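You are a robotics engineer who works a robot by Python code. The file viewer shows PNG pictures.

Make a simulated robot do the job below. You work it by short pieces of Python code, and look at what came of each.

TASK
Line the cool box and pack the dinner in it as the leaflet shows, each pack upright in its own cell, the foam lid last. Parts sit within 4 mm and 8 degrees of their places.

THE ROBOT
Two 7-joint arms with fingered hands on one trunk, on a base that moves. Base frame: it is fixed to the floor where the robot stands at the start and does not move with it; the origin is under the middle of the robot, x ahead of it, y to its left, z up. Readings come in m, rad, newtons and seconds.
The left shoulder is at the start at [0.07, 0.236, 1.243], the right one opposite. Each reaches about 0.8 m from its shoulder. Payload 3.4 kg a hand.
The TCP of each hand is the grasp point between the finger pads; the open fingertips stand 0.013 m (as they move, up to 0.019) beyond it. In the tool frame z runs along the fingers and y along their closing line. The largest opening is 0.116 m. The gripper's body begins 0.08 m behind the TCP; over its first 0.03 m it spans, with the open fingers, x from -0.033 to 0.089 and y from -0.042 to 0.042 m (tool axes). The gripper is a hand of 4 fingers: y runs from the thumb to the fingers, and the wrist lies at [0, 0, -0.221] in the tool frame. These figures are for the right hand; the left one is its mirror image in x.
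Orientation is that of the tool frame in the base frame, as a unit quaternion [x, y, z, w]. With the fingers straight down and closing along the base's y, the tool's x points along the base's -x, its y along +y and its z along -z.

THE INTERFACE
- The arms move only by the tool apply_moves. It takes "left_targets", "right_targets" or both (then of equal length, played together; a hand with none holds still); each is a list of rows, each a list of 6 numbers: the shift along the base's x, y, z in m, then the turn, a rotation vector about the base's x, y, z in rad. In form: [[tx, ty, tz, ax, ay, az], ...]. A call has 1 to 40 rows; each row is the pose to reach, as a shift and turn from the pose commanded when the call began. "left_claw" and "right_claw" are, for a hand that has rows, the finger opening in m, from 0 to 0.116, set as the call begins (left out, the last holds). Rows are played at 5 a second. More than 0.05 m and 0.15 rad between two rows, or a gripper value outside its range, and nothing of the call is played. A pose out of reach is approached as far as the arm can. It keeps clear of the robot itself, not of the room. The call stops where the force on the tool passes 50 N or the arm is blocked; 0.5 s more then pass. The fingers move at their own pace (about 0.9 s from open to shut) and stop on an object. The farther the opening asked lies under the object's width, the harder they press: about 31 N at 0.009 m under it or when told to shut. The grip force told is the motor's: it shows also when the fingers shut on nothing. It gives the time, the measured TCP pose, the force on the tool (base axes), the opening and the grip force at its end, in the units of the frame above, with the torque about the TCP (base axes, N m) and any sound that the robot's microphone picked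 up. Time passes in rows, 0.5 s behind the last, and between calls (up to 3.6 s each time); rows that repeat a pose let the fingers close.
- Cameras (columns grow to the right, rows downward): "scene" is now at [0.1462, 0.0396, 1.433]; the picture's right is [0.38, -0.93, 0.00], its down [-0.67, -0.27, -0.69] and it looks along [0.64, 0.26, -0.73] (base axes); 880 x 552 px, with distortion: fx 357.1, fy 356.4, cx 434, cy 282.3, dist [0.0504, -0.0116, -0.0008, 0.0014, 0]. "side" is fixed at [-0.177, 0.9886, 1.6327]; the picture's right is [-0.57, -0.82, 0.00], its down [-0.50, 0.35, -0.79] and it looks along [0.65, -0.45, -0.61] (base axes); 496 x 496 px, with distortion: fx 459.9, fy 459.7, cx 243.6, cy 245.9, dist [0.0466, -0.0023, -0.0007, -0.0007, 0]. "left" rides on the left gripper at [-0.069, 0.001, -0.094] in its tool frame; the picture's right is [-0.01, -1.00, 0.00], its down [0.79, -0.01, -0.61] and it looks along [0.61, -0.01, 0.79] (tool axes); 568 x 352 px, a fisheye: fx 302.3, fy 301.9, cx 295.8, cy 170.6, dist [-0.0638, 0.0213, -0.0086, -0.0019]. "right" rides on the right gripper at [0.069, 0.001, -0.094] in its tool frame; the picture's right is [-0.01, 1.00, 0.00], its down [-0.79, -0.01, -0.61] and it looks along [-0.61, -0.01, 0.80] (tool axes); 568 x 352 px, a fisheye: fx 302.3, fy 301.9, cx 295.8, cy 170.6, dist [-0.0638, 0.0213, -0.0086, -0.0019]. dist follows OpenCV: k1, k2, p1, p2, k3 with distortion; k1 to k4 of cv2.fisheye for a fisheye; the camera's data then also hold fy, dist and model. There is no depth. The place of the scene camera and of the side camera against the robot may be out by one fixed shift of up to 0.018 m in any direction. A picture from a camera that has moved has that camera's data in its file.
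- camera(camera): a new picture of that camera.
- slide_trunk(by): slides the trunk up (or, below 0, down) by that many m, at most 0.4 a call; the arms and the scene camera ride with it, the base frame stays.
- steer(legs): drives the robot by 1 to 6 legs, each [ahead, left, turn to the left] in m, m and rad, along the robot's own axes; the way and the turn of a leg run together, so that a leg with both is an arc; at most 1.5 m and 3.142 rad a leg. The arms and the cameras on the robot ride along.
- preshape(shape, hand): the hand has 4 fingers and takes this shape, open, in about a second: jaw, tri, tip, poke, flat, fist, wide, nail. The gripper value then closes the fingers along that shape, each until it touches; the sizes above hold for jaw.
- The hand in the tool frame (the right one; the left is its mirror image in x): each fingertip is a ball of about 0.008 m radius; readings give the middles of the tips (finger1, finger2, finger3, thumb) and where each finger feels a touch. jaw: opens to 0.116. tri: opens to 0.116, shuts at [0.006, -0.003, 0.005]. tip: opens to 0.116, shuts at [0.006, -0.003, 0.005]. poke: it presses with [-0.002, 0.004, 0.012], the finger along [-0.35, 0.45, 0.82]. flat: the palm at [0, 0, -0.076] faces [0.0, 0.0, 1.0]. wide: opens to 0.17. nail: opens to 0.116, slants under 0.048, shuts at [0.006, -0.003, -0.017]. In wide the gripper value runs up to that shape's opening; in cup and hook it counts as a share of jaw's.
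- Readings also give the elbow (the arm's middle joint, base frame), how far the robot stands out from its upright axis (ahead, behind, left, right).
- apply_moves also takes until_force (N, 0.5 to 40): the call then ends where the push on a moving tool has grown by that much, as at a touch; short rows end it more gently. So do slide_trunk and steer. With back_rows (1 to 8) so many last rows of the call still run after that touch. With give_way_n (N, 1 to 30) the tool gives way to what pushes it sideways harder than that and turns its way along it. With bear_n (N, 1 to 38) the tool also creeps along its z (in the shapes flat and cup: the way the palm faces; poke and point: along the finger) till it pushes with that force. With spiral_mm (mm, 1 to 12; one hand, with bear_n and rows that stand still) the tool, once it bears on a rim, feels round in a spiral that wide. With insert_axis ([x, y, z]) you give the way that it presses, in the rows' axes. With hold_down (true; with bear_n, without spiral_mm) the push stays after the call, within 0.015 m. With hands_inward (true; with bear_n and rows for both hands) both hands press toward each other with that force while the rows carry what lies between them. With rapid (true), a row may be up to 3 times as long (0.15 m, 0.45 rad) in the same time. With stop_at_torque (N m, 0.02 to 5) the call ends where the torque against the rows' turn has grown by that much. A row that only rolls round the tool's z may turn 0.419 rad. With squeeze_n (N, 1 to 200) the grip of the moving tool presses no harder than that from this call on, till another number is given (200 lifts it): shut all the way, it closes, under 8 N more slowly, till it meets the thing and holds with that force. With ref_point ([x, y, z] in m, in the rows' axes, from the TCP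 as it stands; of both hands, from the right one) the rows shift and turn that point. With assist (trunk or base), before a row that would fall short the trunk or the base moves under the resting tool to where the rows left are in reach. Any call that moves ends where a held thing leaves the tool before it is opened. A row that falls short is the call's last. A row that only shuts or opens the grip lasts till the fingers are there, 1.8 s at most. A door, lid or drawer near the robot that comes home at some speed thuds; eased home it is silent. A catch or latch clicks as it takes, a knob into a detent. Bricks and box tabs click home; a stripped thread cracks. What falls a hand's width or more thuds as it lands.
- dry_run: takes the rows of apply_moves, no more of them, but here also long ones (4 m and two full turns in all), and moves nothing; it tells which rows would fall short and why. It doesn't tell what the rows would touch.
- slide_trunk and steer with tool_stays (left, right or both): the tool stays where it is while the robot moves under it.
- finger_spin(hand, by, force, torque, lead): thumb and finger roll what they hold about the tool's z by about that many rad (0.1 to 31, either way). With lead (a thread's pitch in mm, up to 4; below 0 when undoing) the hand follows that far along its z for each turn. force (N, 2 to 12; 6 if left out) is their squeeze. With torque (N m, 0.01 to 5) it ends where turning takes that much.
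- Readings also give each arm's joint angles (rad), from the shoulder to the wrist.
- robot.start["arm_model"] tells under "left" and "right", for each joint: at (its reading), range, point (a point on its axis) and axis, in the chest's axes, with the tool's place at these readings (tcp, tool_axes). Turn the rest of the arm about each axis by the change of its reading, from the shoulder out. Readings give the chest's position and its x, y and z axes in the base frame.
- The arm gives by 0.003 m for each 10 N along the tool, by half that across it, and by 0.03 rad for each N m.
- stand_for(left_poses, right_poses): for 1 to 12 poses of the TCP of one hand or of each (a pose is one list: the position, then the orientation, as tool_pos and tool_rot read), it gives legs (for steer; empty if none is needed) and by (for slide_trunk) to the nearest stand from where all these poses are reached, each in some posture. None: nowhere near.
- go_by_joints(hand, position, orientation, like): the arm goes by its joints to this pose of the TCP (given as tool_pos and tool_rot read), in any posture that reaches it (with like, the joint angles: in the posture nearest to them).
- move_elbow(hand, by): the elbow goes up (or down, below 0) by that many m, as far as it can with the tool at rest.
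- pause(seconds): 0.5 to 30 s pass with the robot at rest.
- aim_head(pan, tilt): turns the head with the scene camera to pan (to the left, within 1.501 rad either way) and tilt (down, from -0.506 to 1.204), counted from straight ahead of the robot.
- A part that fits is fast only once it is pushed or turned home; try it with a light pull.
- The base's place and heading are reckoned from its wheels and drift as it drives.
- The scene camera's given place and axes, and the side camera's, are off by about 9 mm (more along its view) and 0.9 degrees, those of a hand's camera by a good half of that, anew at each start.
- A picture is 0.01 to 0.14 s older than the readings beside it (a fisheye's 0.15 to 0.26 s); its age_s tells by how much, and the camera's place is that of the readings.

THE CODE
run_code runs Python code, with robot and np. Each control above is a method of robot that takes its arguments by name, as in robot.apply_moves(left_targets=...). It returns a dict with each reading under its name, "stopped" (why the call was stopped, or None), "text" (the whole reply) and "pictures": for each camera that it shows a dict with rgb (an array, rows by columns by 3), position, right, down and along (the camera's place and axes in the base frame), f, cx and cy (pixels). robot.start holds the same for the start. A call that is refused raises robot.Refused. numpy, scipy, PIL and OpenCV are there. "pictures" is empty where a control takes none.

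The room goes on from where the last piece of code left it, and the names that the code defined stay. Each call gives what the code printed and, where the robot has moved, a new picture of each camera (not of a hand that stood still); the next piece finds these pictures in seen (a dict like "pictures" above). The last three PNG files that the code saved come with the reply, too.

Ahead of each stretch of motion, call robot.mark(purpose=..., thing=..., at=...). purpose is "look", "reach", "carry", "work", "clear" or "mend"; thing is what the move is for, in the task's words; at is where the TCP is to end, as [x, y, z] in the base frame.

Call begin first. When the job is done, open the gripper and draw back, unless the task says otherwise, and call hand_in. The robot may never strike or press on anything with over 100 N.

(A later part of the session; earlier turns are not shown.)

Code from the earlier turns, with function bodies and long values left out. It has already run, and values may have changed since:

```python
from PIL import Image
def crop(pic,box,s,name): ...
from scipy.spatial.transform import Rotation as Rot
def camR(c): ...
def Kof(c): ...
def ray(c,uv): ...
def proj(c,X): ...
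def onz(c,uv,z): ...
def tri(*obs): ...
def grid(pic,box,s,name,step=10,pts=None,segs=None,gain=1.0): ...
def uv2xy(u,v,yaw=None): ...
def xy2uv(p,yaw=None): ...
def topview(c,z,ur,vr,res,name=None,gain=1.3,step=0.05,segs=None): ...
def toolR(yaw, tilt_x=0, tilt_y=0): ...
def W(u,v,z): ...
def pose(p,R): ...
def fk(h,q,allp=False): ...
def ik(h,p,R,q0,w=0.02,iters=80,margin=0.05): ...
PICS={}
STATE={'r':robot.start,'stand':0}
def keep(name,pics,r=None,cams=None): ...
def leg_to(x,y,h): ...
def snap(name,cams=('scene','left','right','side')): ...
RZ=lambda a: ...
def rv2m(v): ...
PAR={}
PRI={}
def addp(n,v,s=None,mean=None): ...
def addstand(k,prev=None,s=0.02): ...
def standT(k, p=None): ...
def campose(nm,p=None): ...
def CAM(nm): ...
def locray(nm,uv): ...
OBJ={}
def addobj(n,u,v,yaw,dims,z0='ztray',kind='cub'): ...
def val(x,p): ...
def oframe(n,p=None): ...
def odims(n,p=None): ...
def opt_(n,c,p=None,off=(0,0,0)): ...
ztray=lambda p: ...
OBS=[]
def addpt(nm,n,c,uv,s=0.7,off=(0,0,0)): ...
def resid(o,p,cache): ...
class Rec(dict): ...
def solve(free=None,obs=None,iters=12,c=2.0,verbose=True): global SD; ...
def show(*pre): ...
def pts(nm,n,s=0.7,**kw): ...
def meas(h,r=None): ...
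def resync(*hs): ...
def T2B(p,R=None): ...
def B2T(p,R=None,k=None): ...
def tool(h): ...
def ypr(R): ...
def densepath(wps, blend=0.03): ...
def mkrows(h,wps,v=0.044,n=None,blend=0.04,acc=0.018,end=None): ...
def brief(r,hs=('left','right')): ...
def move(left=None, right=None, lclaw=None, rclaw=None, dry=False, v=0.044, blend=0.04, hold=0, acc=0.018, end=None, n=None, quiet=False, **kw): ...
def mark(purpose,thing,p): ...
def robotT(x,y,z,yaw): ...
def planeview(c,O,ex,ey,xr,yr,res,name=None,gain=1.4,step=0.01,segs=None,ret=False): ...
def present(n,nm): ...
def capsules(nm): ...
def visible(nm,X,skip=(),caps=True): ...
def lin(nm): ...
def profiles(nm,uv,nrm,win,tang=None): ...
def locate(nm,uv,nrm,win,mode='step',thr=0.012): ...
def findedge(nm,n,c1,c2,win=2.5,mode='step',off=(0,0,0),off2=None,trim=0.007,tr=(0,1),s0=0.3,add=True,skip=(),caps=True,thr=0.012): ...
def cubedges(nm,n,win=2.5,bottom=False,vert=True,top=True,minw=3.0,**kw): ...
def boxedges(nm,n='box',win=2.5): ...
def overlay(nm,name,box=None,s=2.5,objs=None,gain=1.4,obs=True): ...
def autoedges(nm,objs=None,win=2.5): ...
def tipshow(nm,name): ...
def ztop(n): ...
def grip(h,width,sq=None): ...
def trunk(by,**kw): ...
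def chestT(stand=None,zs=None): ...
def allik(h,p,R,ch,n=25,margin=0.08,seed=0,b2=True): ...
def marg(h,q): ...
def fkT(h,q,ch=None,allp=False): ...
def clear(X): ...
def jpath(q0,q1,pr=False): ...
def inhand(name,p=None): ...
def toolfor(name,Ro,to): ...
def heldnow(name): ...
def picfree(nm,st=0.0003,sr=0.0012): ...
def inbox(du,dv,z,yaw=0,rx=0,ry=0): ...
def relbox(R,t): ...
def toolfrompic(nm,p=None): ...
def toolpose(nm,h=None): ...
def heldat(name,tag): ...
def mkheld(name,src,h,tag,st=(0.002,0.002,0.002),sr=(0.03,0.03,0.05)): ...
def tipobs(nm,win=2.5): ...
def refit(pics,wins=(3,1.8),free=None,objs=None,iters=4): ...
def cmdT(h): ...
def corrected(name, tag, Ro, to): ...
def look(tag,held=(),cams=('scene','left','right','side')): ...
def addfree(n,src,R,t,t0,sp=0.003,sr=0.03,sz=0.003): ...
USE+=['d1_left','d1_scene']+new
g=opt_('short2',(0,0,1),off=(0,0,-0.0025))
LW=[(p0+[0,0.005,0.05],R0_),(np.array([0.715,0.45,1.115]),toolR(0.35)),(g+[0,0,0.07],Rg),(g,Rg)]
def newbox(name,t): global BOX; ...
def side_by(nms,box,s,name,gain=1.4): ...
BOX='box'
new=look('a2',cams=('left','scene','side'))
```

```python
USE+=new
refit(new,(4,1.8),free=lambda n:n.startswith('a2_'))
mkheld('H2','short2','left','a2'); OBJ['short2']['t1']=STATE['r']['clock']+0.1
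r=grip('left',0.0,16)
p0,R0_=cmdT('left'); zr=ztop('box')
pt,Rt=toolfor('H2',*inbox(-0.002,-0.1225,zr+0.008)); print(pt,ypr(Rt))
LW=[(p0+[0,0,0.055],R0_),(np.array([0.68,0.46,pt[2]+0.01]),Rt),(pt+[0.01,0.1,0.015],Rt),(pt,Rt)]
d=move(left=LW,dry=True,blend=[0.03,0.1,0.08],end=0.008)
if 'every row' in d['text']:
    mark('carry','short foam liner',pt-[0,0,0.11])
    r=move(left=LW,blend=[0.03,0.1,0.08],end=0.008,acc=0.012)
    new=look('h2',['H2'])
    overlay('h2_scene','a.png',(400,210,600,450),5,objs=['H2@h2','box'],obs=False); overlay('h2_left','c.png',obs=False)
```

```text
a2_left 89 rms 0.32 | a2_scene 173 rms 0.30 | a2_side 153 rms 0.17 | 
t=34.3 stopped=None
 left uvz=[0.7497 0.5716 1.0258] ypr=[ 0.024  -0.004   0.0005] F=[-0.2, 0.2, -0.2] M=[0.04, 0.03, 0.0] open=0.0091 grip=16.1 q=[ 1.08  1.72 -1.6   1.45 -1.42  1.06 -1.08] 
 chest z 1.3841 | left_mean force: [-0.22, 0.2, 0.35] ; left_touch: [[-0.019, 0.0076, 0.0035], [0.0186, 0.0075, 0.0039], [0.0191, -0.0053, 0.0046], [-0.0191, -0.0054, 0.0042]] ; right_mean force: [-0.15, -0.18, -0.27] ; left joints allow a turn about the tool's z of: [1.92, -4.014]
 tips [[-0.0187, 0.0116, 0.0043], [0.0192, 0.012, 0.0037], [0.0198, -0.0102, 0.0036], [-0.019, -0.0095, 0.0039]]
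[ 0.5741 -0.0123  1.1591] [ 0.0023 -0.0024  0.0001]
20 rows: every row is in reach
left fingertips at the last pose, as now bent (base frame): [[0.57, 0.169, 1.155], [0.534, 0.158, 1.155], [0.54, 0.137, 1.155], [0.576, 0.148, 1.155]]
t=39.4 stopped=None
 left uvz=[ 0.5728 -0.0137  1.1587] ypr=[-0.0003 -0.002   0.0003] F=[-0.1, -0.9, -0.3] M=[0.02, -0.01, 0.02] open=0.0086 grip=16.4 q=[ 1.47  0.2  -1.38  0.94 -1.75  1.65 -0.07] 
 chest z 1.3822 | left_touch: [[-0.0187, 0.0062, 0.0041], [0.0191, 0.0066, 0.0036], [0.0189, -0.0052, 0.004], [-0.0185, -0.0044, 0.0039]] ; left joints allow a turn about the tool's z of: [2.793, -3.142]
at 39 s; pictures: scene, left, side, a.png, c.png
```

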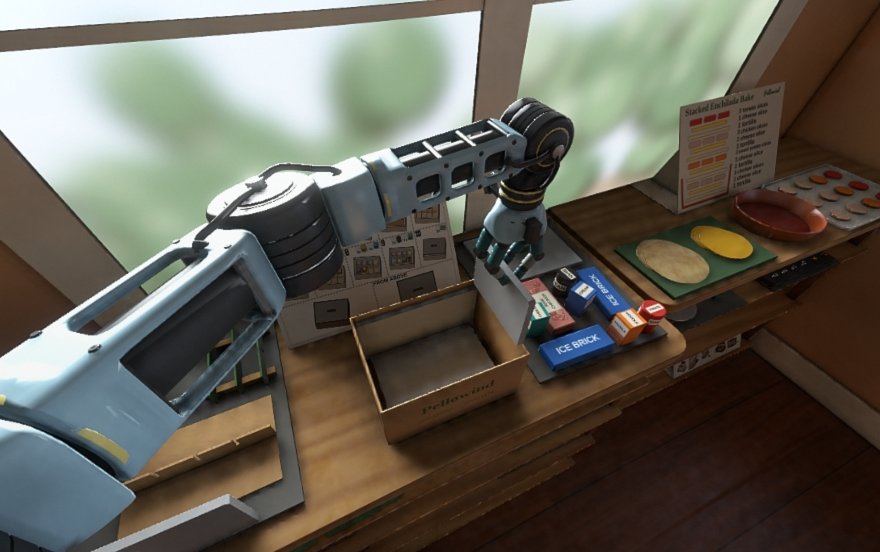

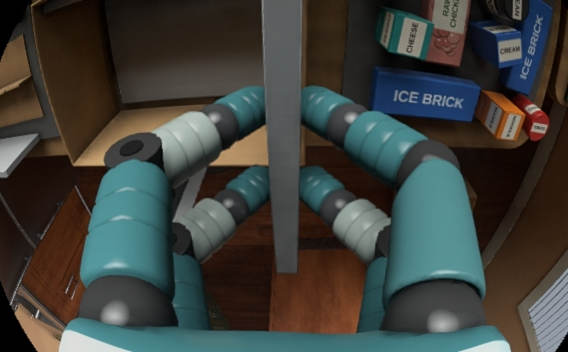

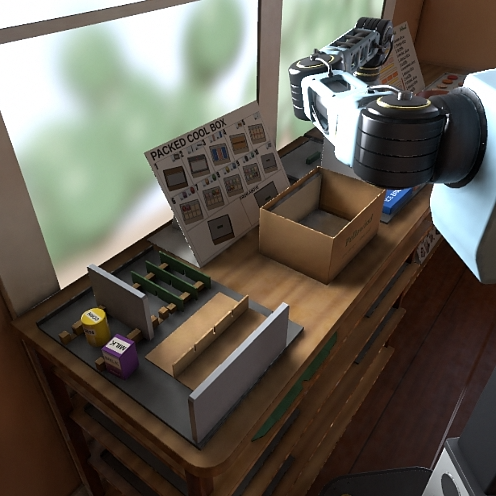

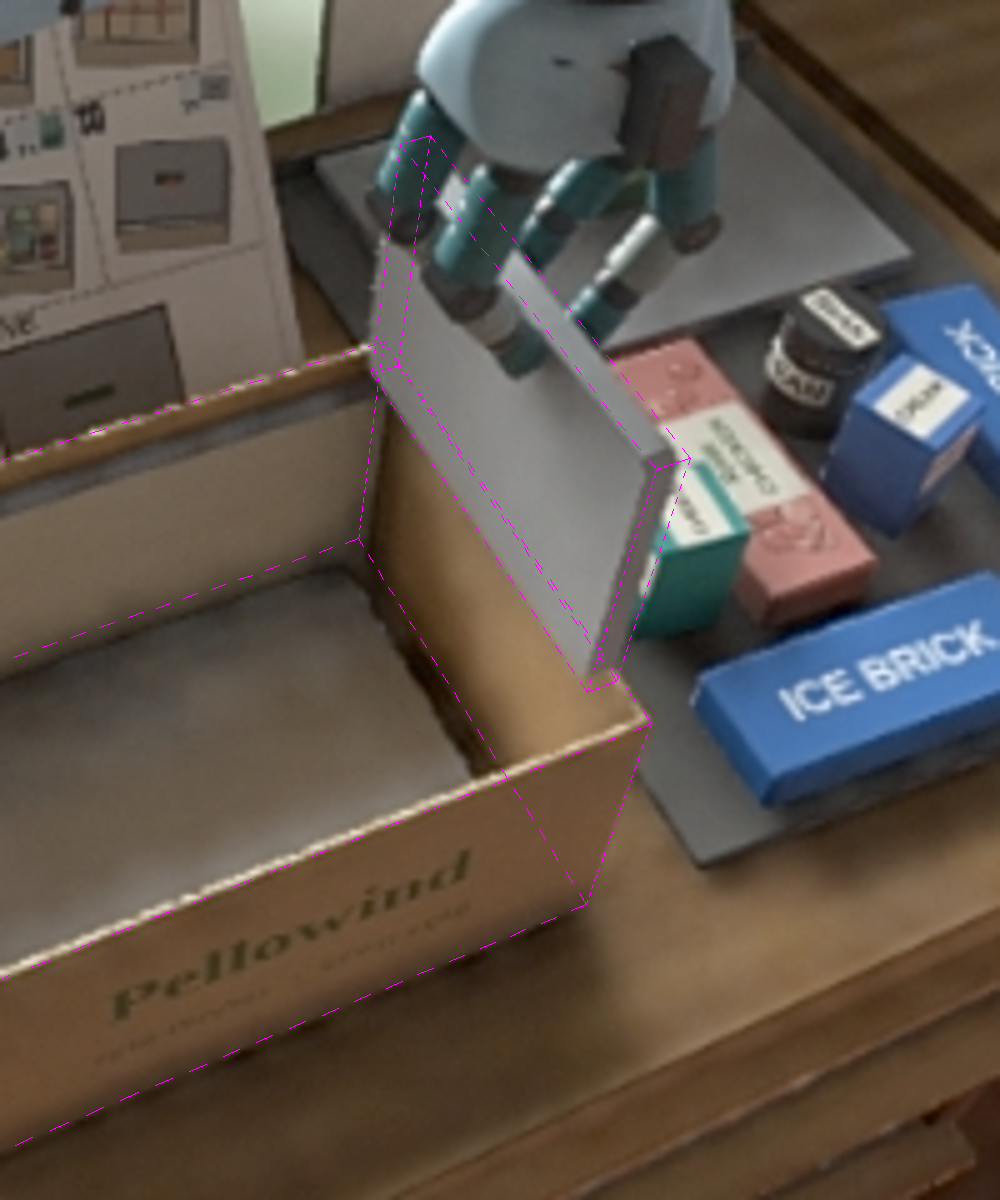

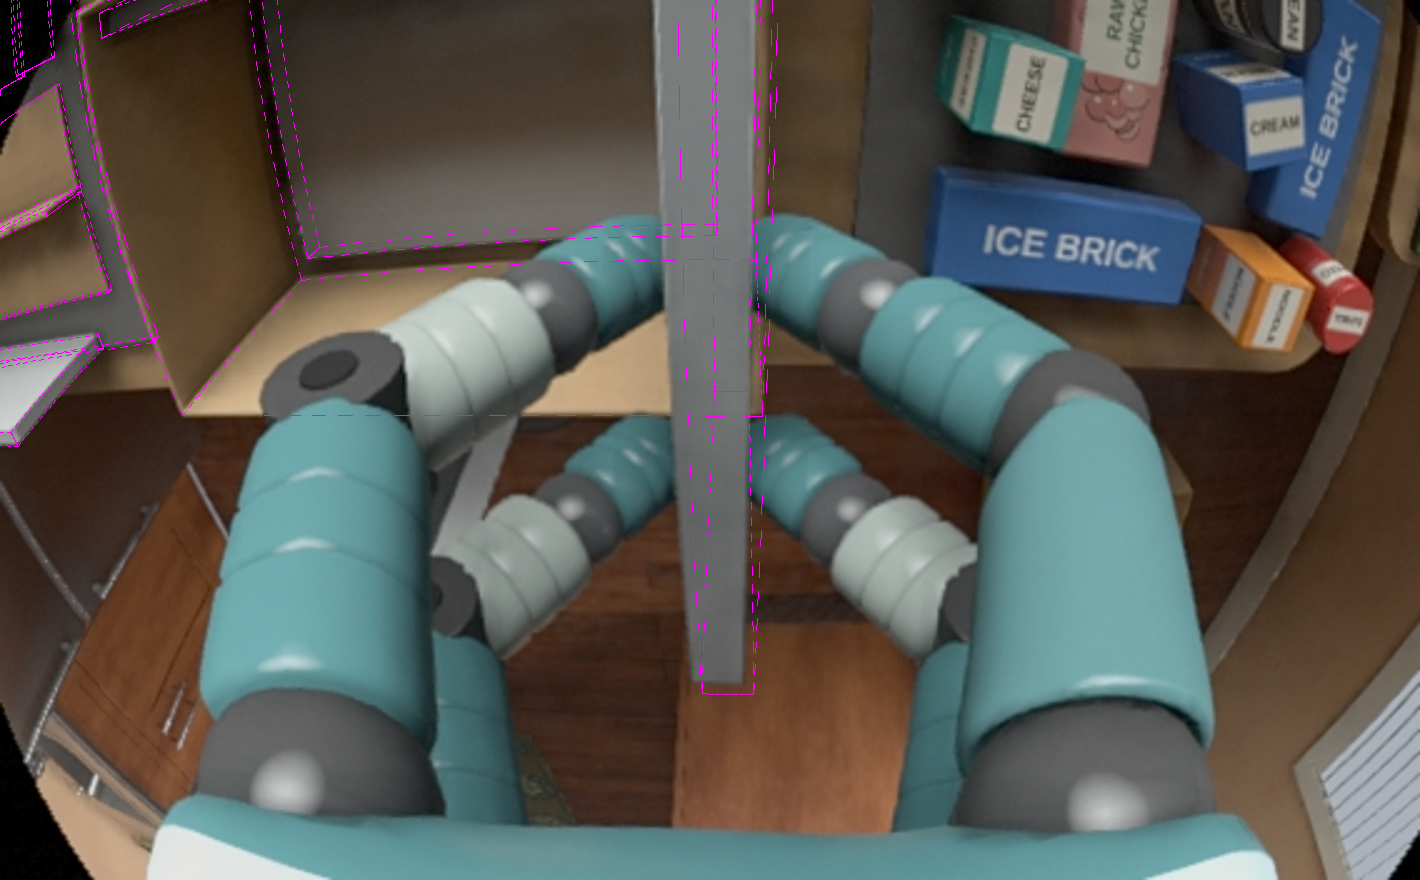

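```python
USE+=new
PAR['H2.dy']=0.0025
refit(new,(4,2,1.8),free=lambda n:n.startswith('h2_') or n.startswith('H2'))
show('H2.'); print(relbox(*oframe('H2@h2')))
overlay('h2_scene','a.png',(440,210,580,390),7,objs=['H2@h2','box']); overlay('h2_right','b.png',(140,220,360,340),6,objs=['H2@h2','box'],gain=2); overlay('h2_side','c.png',(290,120,410,240),9,objs=['H2@h2','box'])
```

```text
h2_scene 125 rms 0.35 | h2_left 51 rms 0.25 | h2_right 62 rms 0.37 | h2_side 175 rms 0.25 | 
H2.: dx=0.0010(0.6) ax=-0.0060(3.7) dy=0.0026(0.1) ay=-0.0179(6.6) dz=-0.0001(0.5) az=0.0027(1.5)
(array([ 0.0009, -0.1232,  1.0417]), array([-0.0062, -0.0169, -0.0005]))
at 39 s; pictures: a.png, b.png, c.png
```

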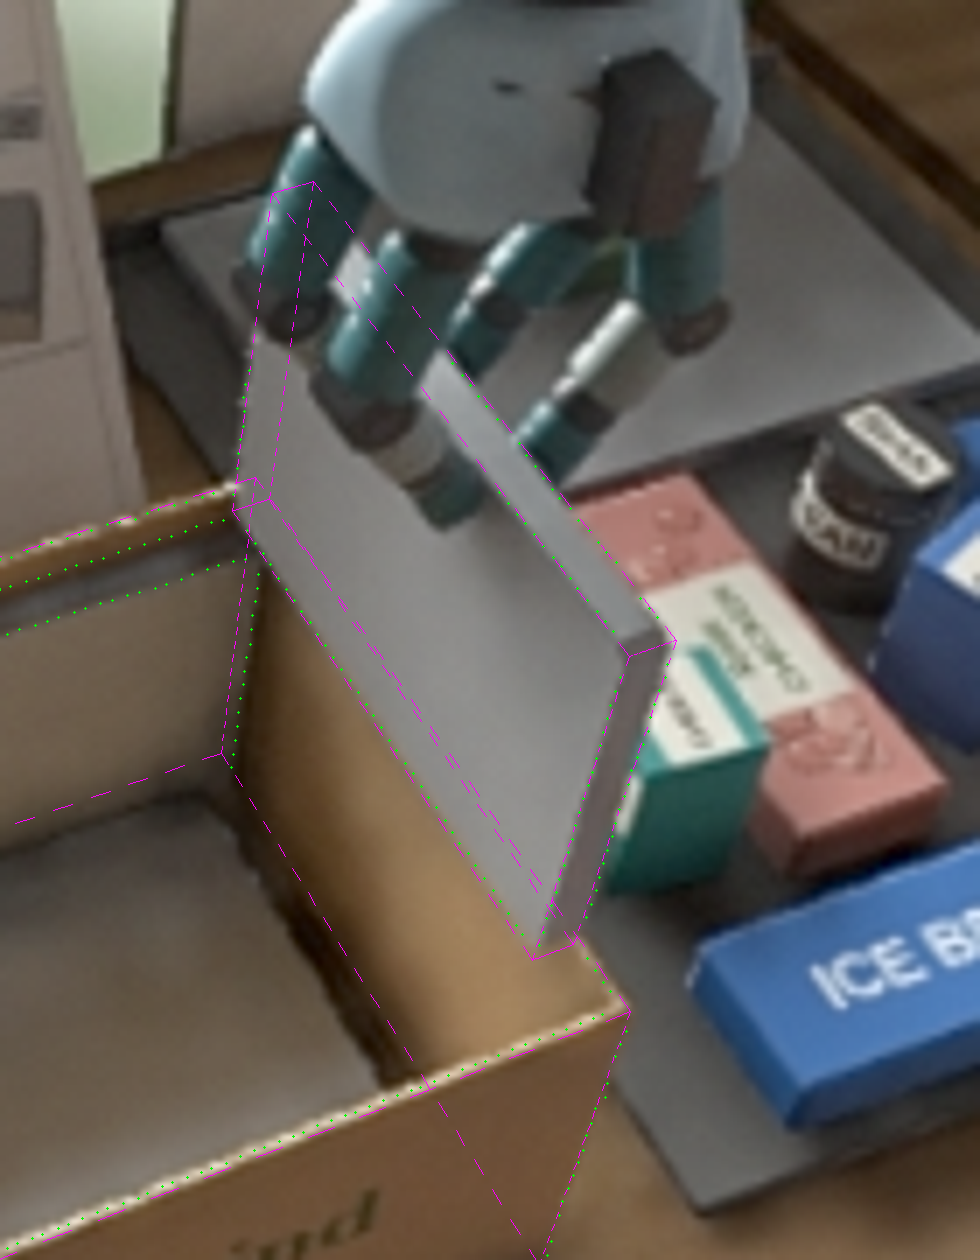

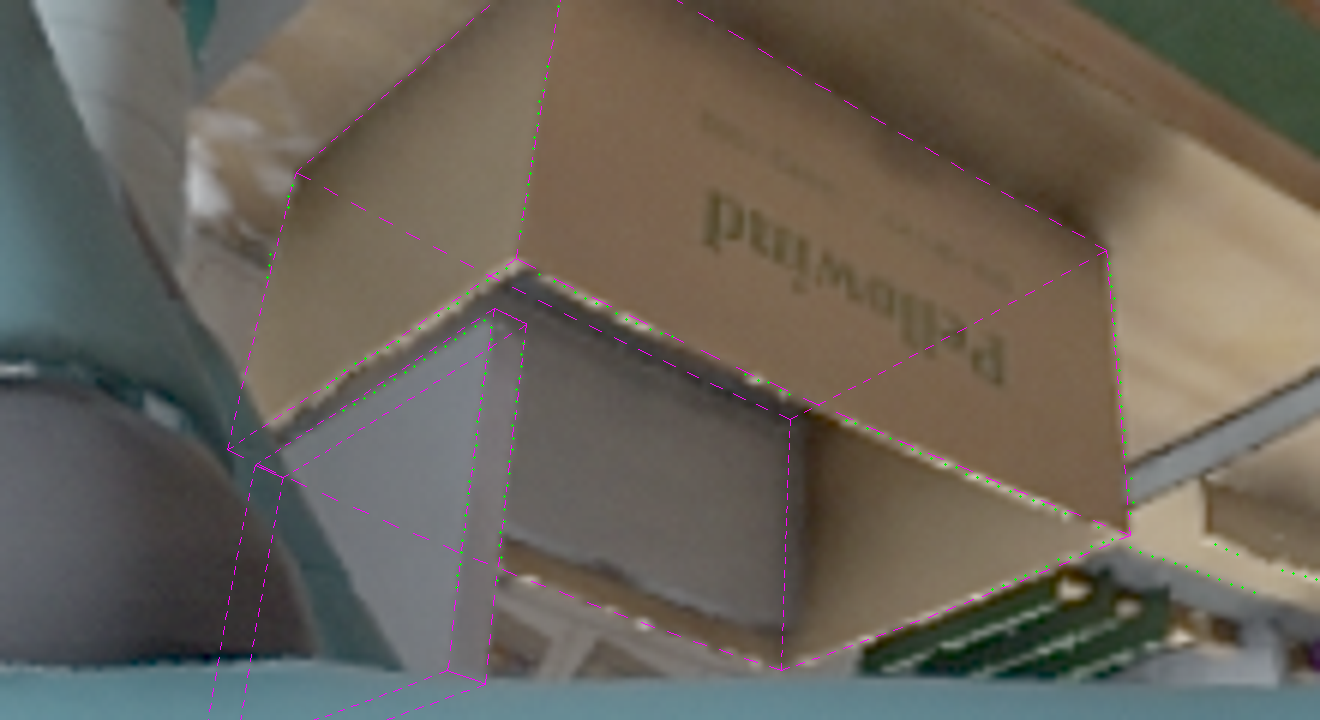

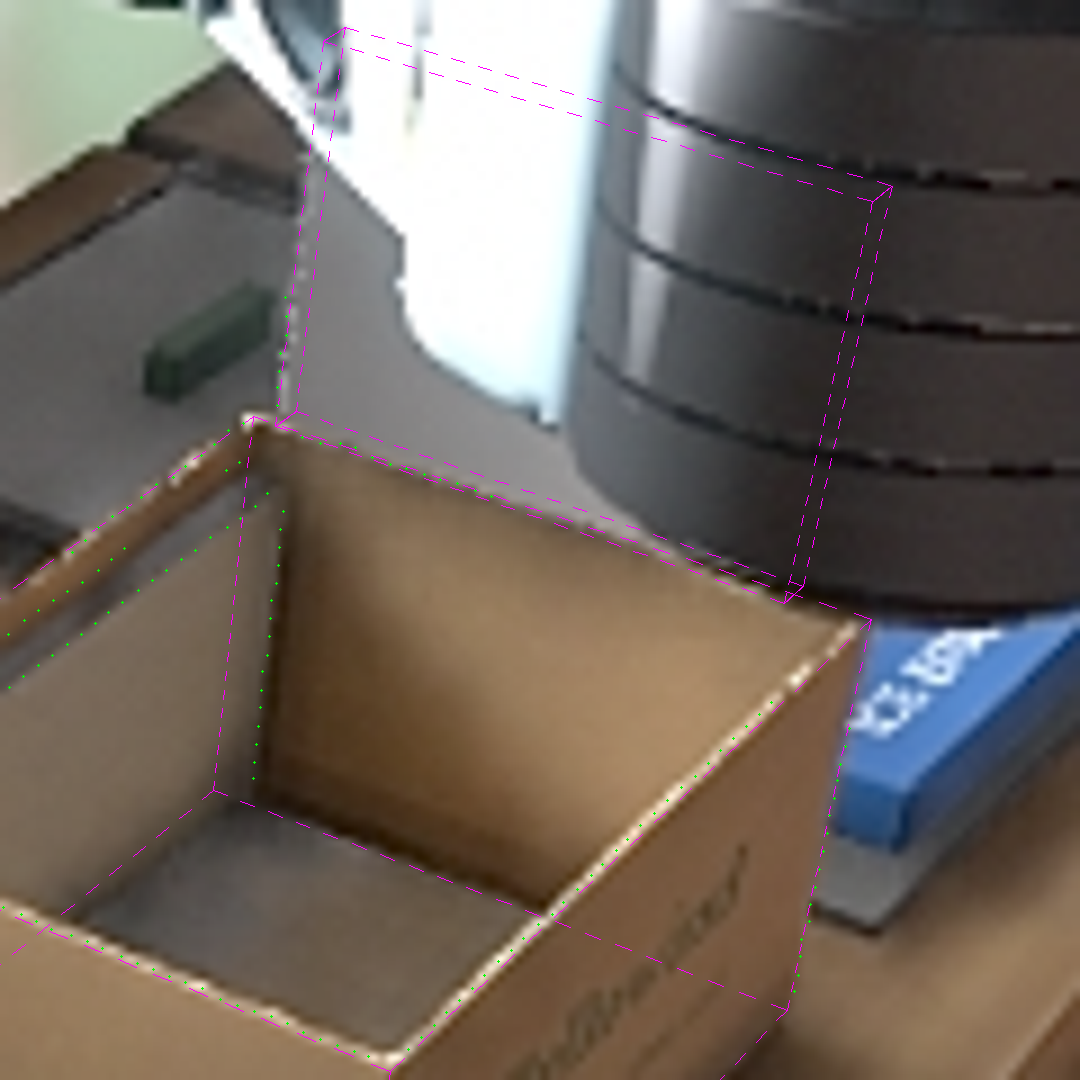

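```python
zr=ztop('box'); ptool=toolfrompic('h2_left')[0]; zb=oframe('H2@h2')[1][2]; dz=ptool[2]-(zr+0.0150); print(zr,ptool,dz)
p1,R1=corrected('H2','h2',*inbox(-0.0008,-0.1232,zb-0.012,ry=-0.007)); p2,R2=corrected('H2','h2',*inbox(-0.0003,-0.1238,zb-dz,ry=-0.007))
mark('carry','short foam liner',p2)
r=move(left=[(p1,R1),(p2,R2)],v=0.02,acc=0.008,end=0.006,until_force=3)
new=look('d2',['H2'])
refit(new,(2.5,1.8),free=lambda n:n.startswith('d2_'))
print(relbox(*oframe('H2@d2')))
overlay('d2_scene','a.png',(400,230,580,430),6,objs=['H2@d2','box','linB'],obs=False); overlay('d2_left','c.png',obs=False)
```

```text
1.0336996070385973 [ 0.5739 -0.0149  1.1593] 0.11055741611424708
t=44.1 stopped=None
 left uvz=[ 0.5749 -0.0133  1.0491] ypr=[-0.0003 -0.0093  0.0054] F=[-0.3, 0.5, 2.1] M=[0.03, -0.06, 0.0] open=0.0087 grip=15.5 q=[ 1.31  0.13 -1.45  0.78 -1.81  1.46 -0.14] 
 chest z 1.3822 | left_touch: [[-0.0187, 0.0075, 0.0037], [0.0197, 0.0075, 0.0043], [0.0187, -0.0045, 0.0036], [-0.0186, -0.006, 0.0052]] ; left joints allow a turn about the tool's z of: [2.793, -3.142]
d2_scene 104 rms 0.35 | d2_left 30 rms 0.38 | d2_right 52 rms 0.48 | d2_side 171 rms 0.28 | 
(array([ 0.0003, -0.1225,  0.9335]), array([ 0.0015, -0.008 , -0.0015]))
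at 44 s; pictures: scene, left, side, a.png, c.png
```

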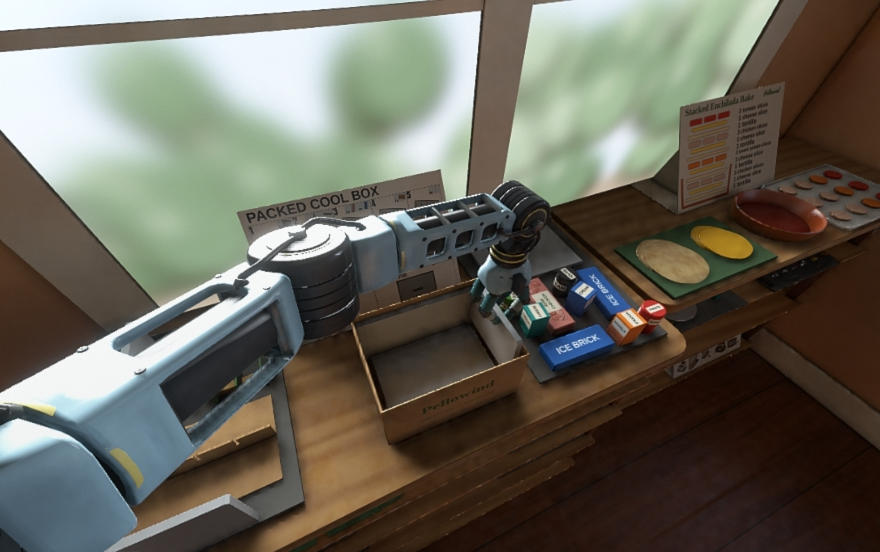

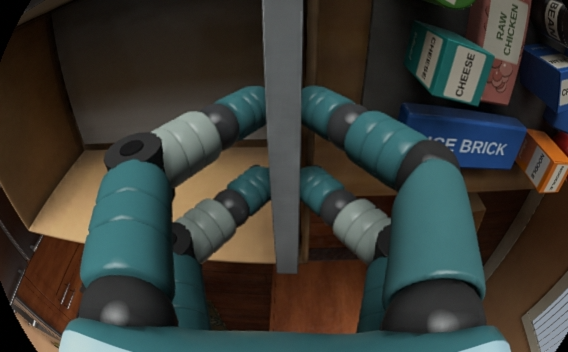

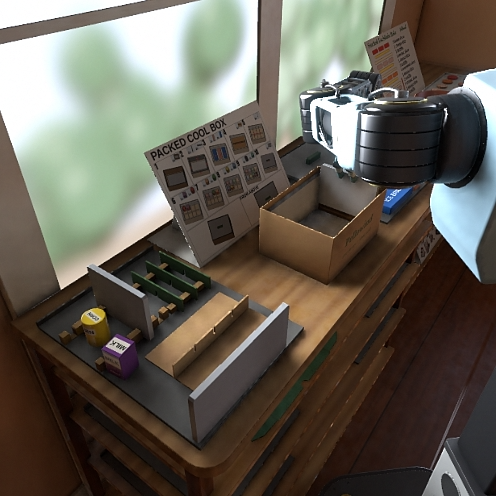

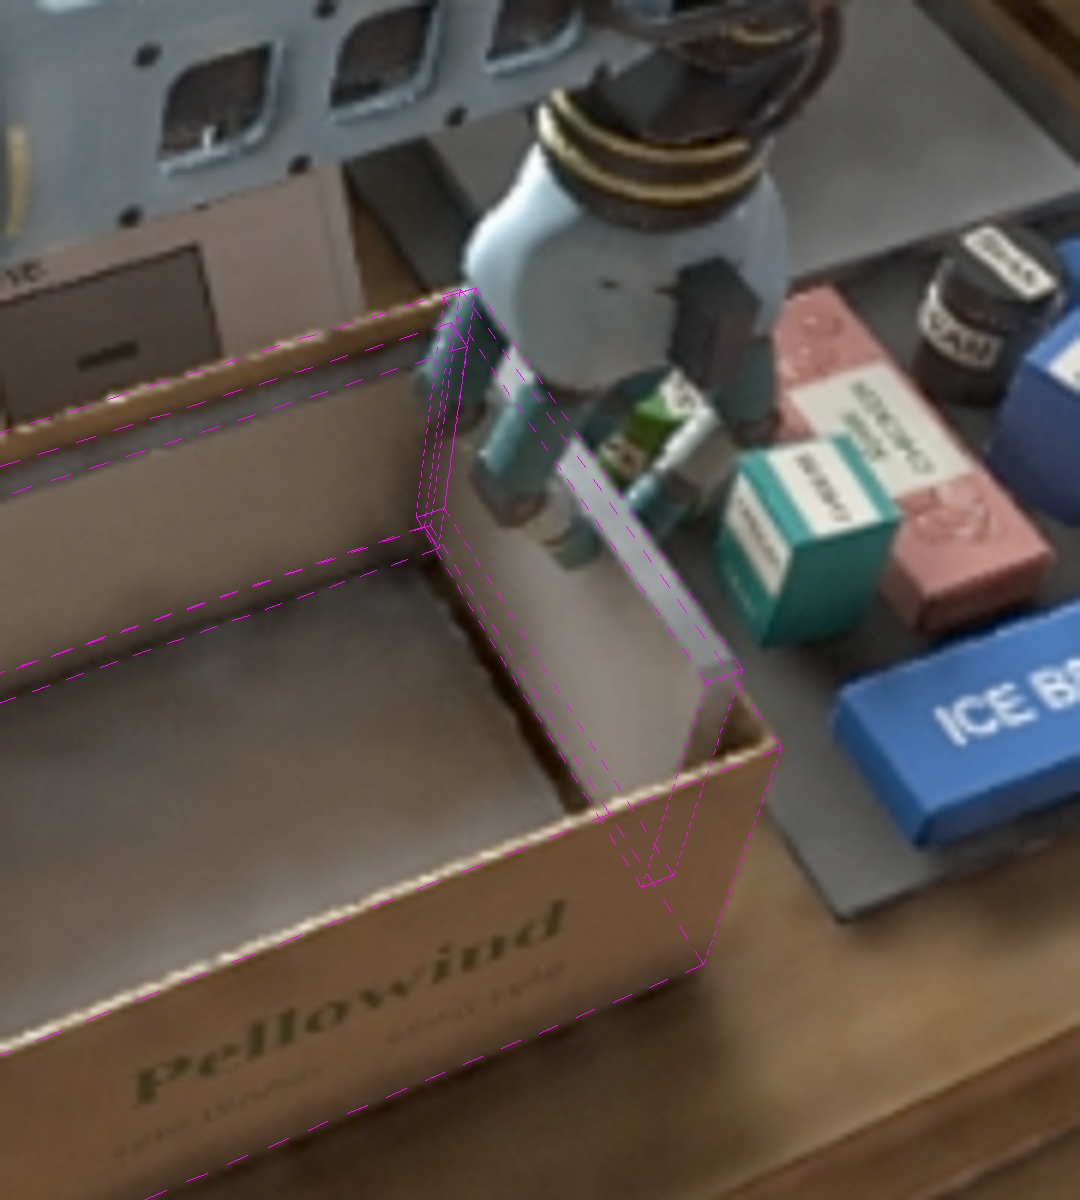

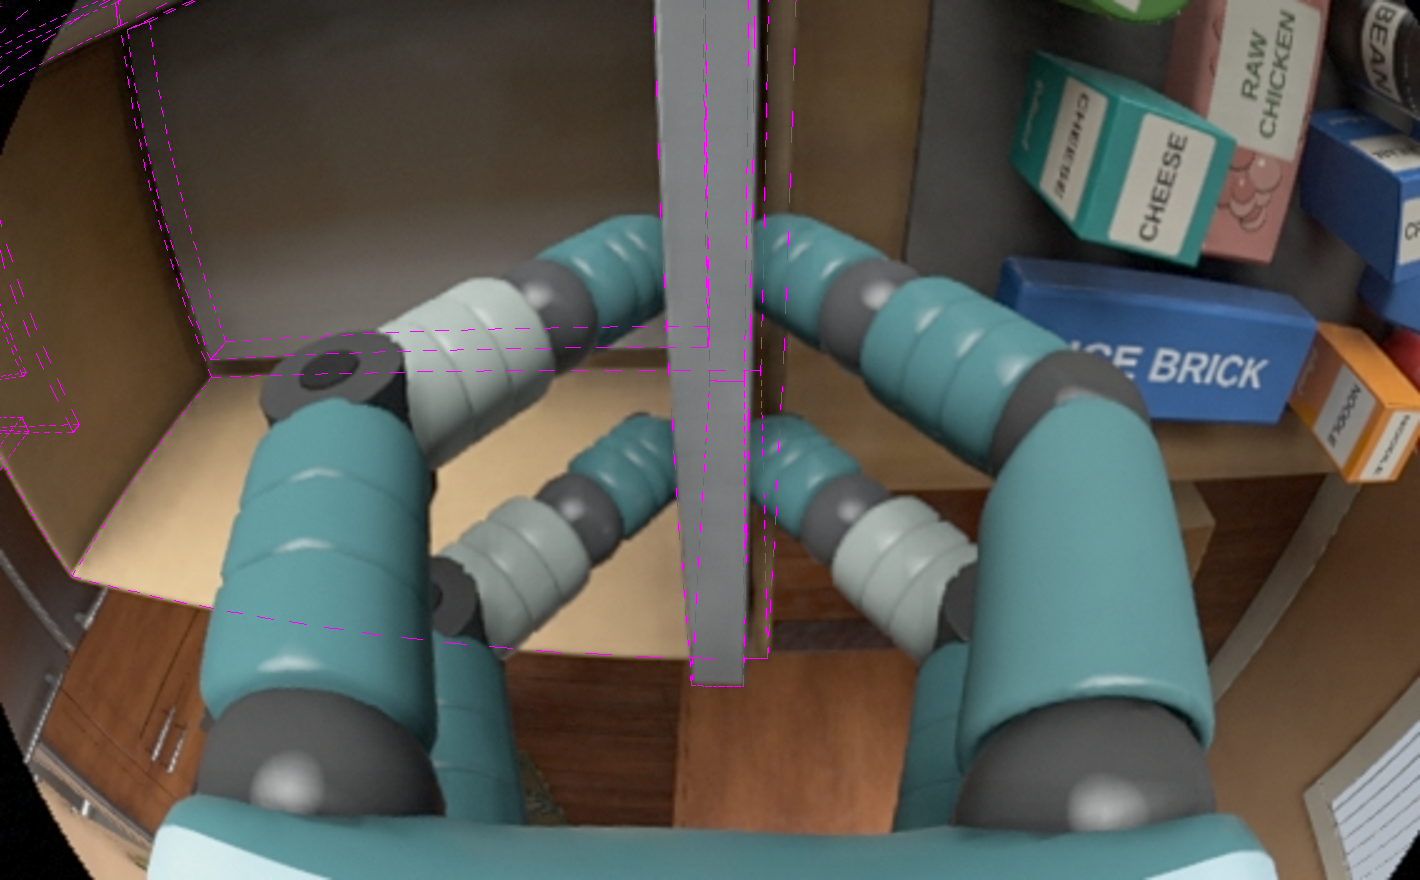

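```python
p0,R0_=cmdT('left')
r=move(left=[(p0+[-0.0003,-0.001,0.001],R0_)],hold=1)
mark('clear','short foam liner',cmdT('left')[0])
r=grip('left',0.022)
new=look('r2')
addfree('linR','short2',*inbox(0,-0.1235,PAR['zt']+0.004),r['clock']); PRI['linR.ry']=(0,0.002)
refit(new,(2.5,1.8),free=lambda n:n.startswith('r2_') or n.startswith('linR'))
print(relbox(*oframe('linR')),relbox(np.eye(3),opt_('linR',(0,0,1)))[0])
overlay('r2_scene','a.png',(400,230,580,430),6,objs=['linR','box','linB'],obs=False); overlay('r2_left','c.png',obs=False)
```

```text
t=44.6 stopped=None
 left uvz=[ 0.5747 -0.0134  1.0491] ypr=[ 0.0017 -0.0093  0.0054] F=[0.5, 0.7, 1.5] M=[0.01, 0.03, -0.01] open=0.0087 grip=16.3 q=[ 1.31  0.13 -1.45  0.78 -1.81  1.45 -0.14] 
 chest z 1.3823 | left_touch: [[-0.0195, 0.0067, 0.004], [0.0187, 0.0075, 0.0044], [0.0182, -0.0051, 0.0045], [-0.0183, -0.0064, 0.0053]] ; left joints allow a turn about the tool's z of: [2.793, -3.142]
t=45.7 stopped=None
 left uvz=[ 0.5742 -0.0142  1.0487] ypr=[-0.0003 -0.0093  0.0054] F=[0.2, 1.0, 0.2] M=[0.01, 0.0, 0.0] open=0.0239 grip=0.1 q=[ 1.31  0.12 -1.45  0.78 -1.81  1.45 -0.14] 
 chest z 1.3822 | left_mean force: [-0.19, 0.38, 0.78] ; right_mean force: [0.13, -0.03, 0.21] ; left joints allow a turn about the tool's z of: [2.793, -3.142]
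 tips [[-0.019, 0.0189, 0.0041], [0.0194, 0.0186, 0.0048], [0.0187, -0.0195, 0.0037], [-0.0179, -0.0192, 0.0042]]
r2_scene 94 rms 0.37 | r2_left 30 rms 0.28 | r2_right 44 rms 0.41 | r2_side 168 rms 0.25 | 
(array([ 0.0005, -0.1227,  0.9046]), array([-0.0023, -0.0001, -0.0001])) [ 0.0005 -0.1224  1.0251]
at 46 s; pictures: scene, left, side, a.png, c.png
```

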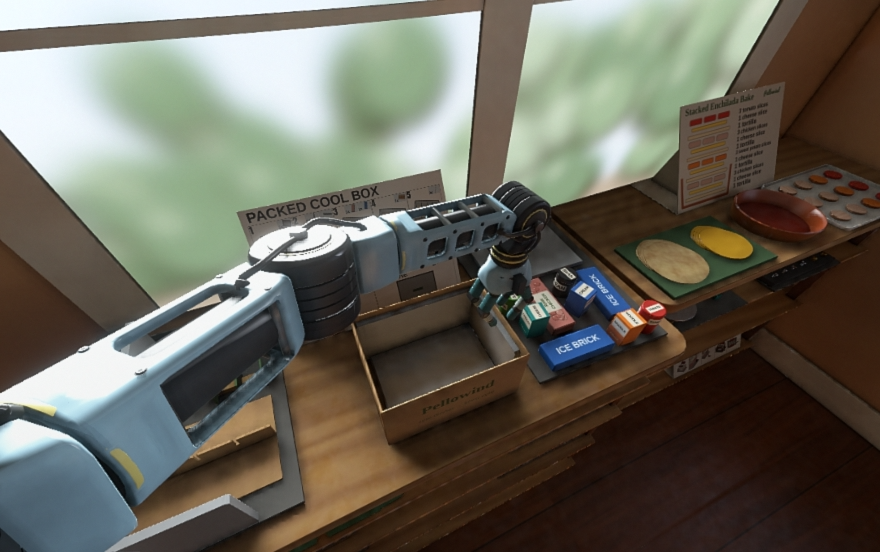

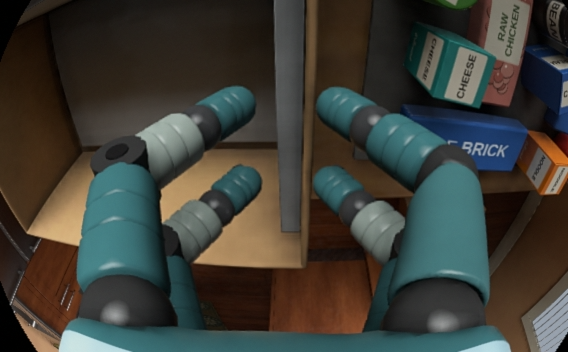

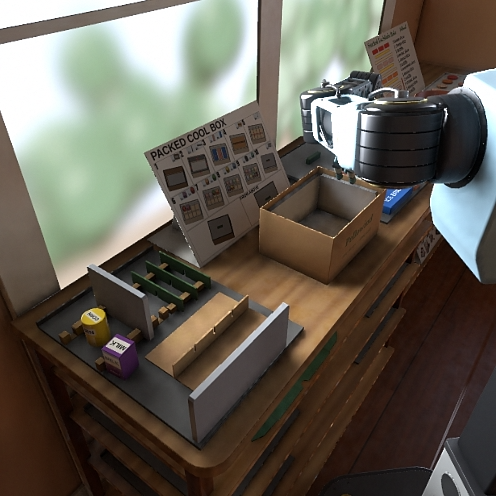

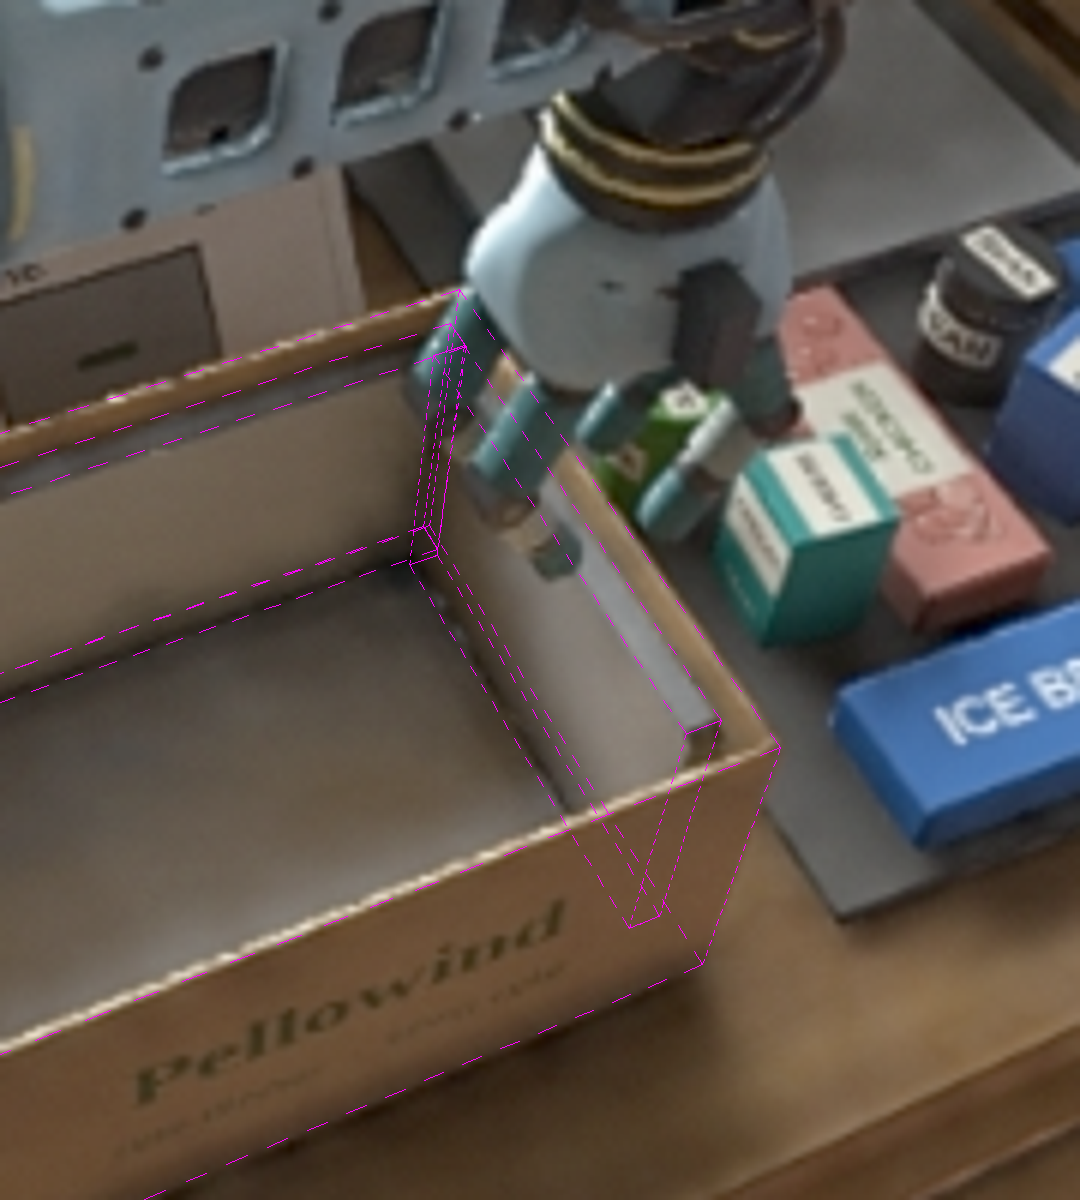

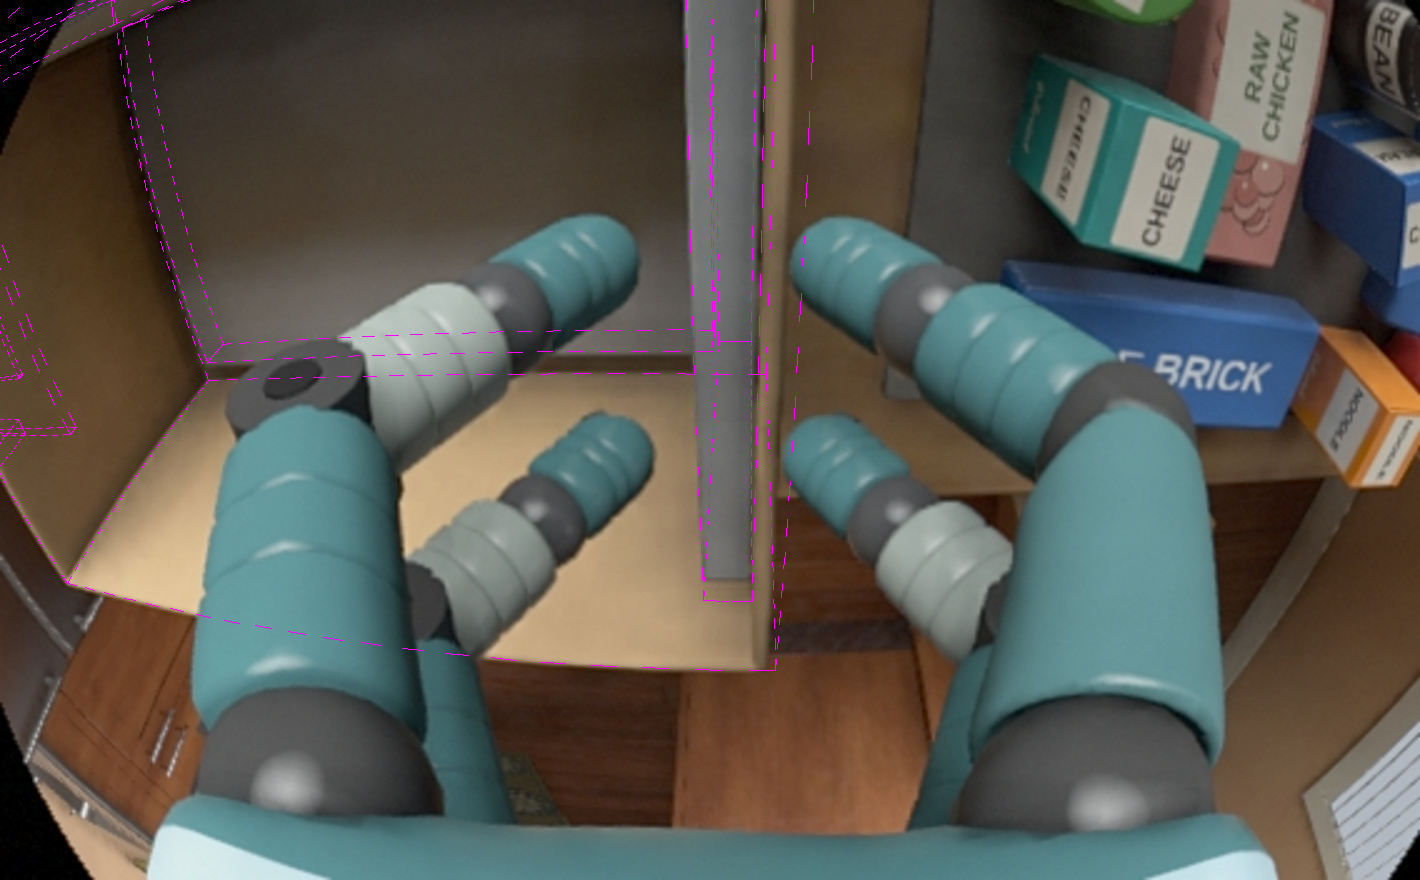

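```python
def boxshift(nm0,nm1):
    # fit the box pose in nm1 alone, cameras free only by their small per-picture terms
    out=[]
    for nm in(nm0,nm1):
        keepO=list(OBS); sv=dict(PAR)
        OBS[:]=[]
        for w in(3,1.5):
            OBS[:]=[]; autoedges(nm,win=w)
            OBS[:]=[o for o in OBS if o['obj'][:3] not in('lin',) and '@' not in o['obj']]
            solve(free=lambda n:n in(BOX+'.u',BOX+'.v',BOX+'.yaw') or n.startswith(nm+'.'),iters=3,verbose=False)
        out.append([PAR[BOX+'.u'],PAR[BOX+'.v'],PAR[BOX+'.yaw']]); OBS[:]=keepO; PAR.update(sv)
    return np.array(out)
for a,b in[('m1_side','r2_side'),('m1_scene','r2_scene'),('d2_side','h2_side'),('d2_scene','h2_scene')]: print(a,b,boxshift(a,b).ravel())
show('r2_left','d2_left','h2_left')
for nm in['d2_left','r2_left']:
    print(nm,toolfrompic(nm)[0],ypr(Rot.from_matrix(toolfrompic(nm)[1])))
a=PICS['m1_side']['rgb'].astype(float); b=PICS['r2_side']['rgb'].astype(float)
df=np.clip(128+3*(b/b[230:280,265:320].mean()-a/a[230:280,265:320].mean())*100,0,255).astype(np.uint8)
crop(df,(245,155,400,295),7,'a.png')
side_by(['d2_left','r2_left'],(250,0,350,280),4.5,'b.png')
```

```text
m1_side r2_side [ 0.5754  0.1084 -0.0023  0.5754  0.1083 -0.0013]
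m1_scene r2_scene [ 0.5755  0.1095 -0.0015  0.5757  0.1089  0.0026]
d2_side h2_side [ 0.5755  0.1085 -0.0004  0.5755  0.1085 -0.0002]
d2_scene h2_scene [0.5756 0.1089 0.0024 0.5756 0.1089 0.0022]
r2_left: .tx=-0.0009(nan) .rx=-0.0009(nan) .ty=0.0008(nan) .ry=0.0004(nan) .tz=0.0009(nan) .rz=0.0004(nan)
d2_left: .tx=0.0006(nan) .rx=-0.0015(nan) .ty=0.0015(nan) .ry=-0.0016(nan) .tz=-0.0026(nan) .rz=0.0011(nan)
h2_left: .tx=0.0008(nan) .rx=-0.0009(nan) .ty=0.0007(nan) .ry=0.0013(nan) .tz=-0.0009(nan) .rz=0.0006(nan)
d2_left [ 0.5744 -0.015   1.0511] [-0.0019 -0.0123  0.0076]
r2_left [ 0.5732 -0.0128  1.0465] [-0.001  -0.0126  0.0071]
at 46 s; pictures: a.png, b.png
```

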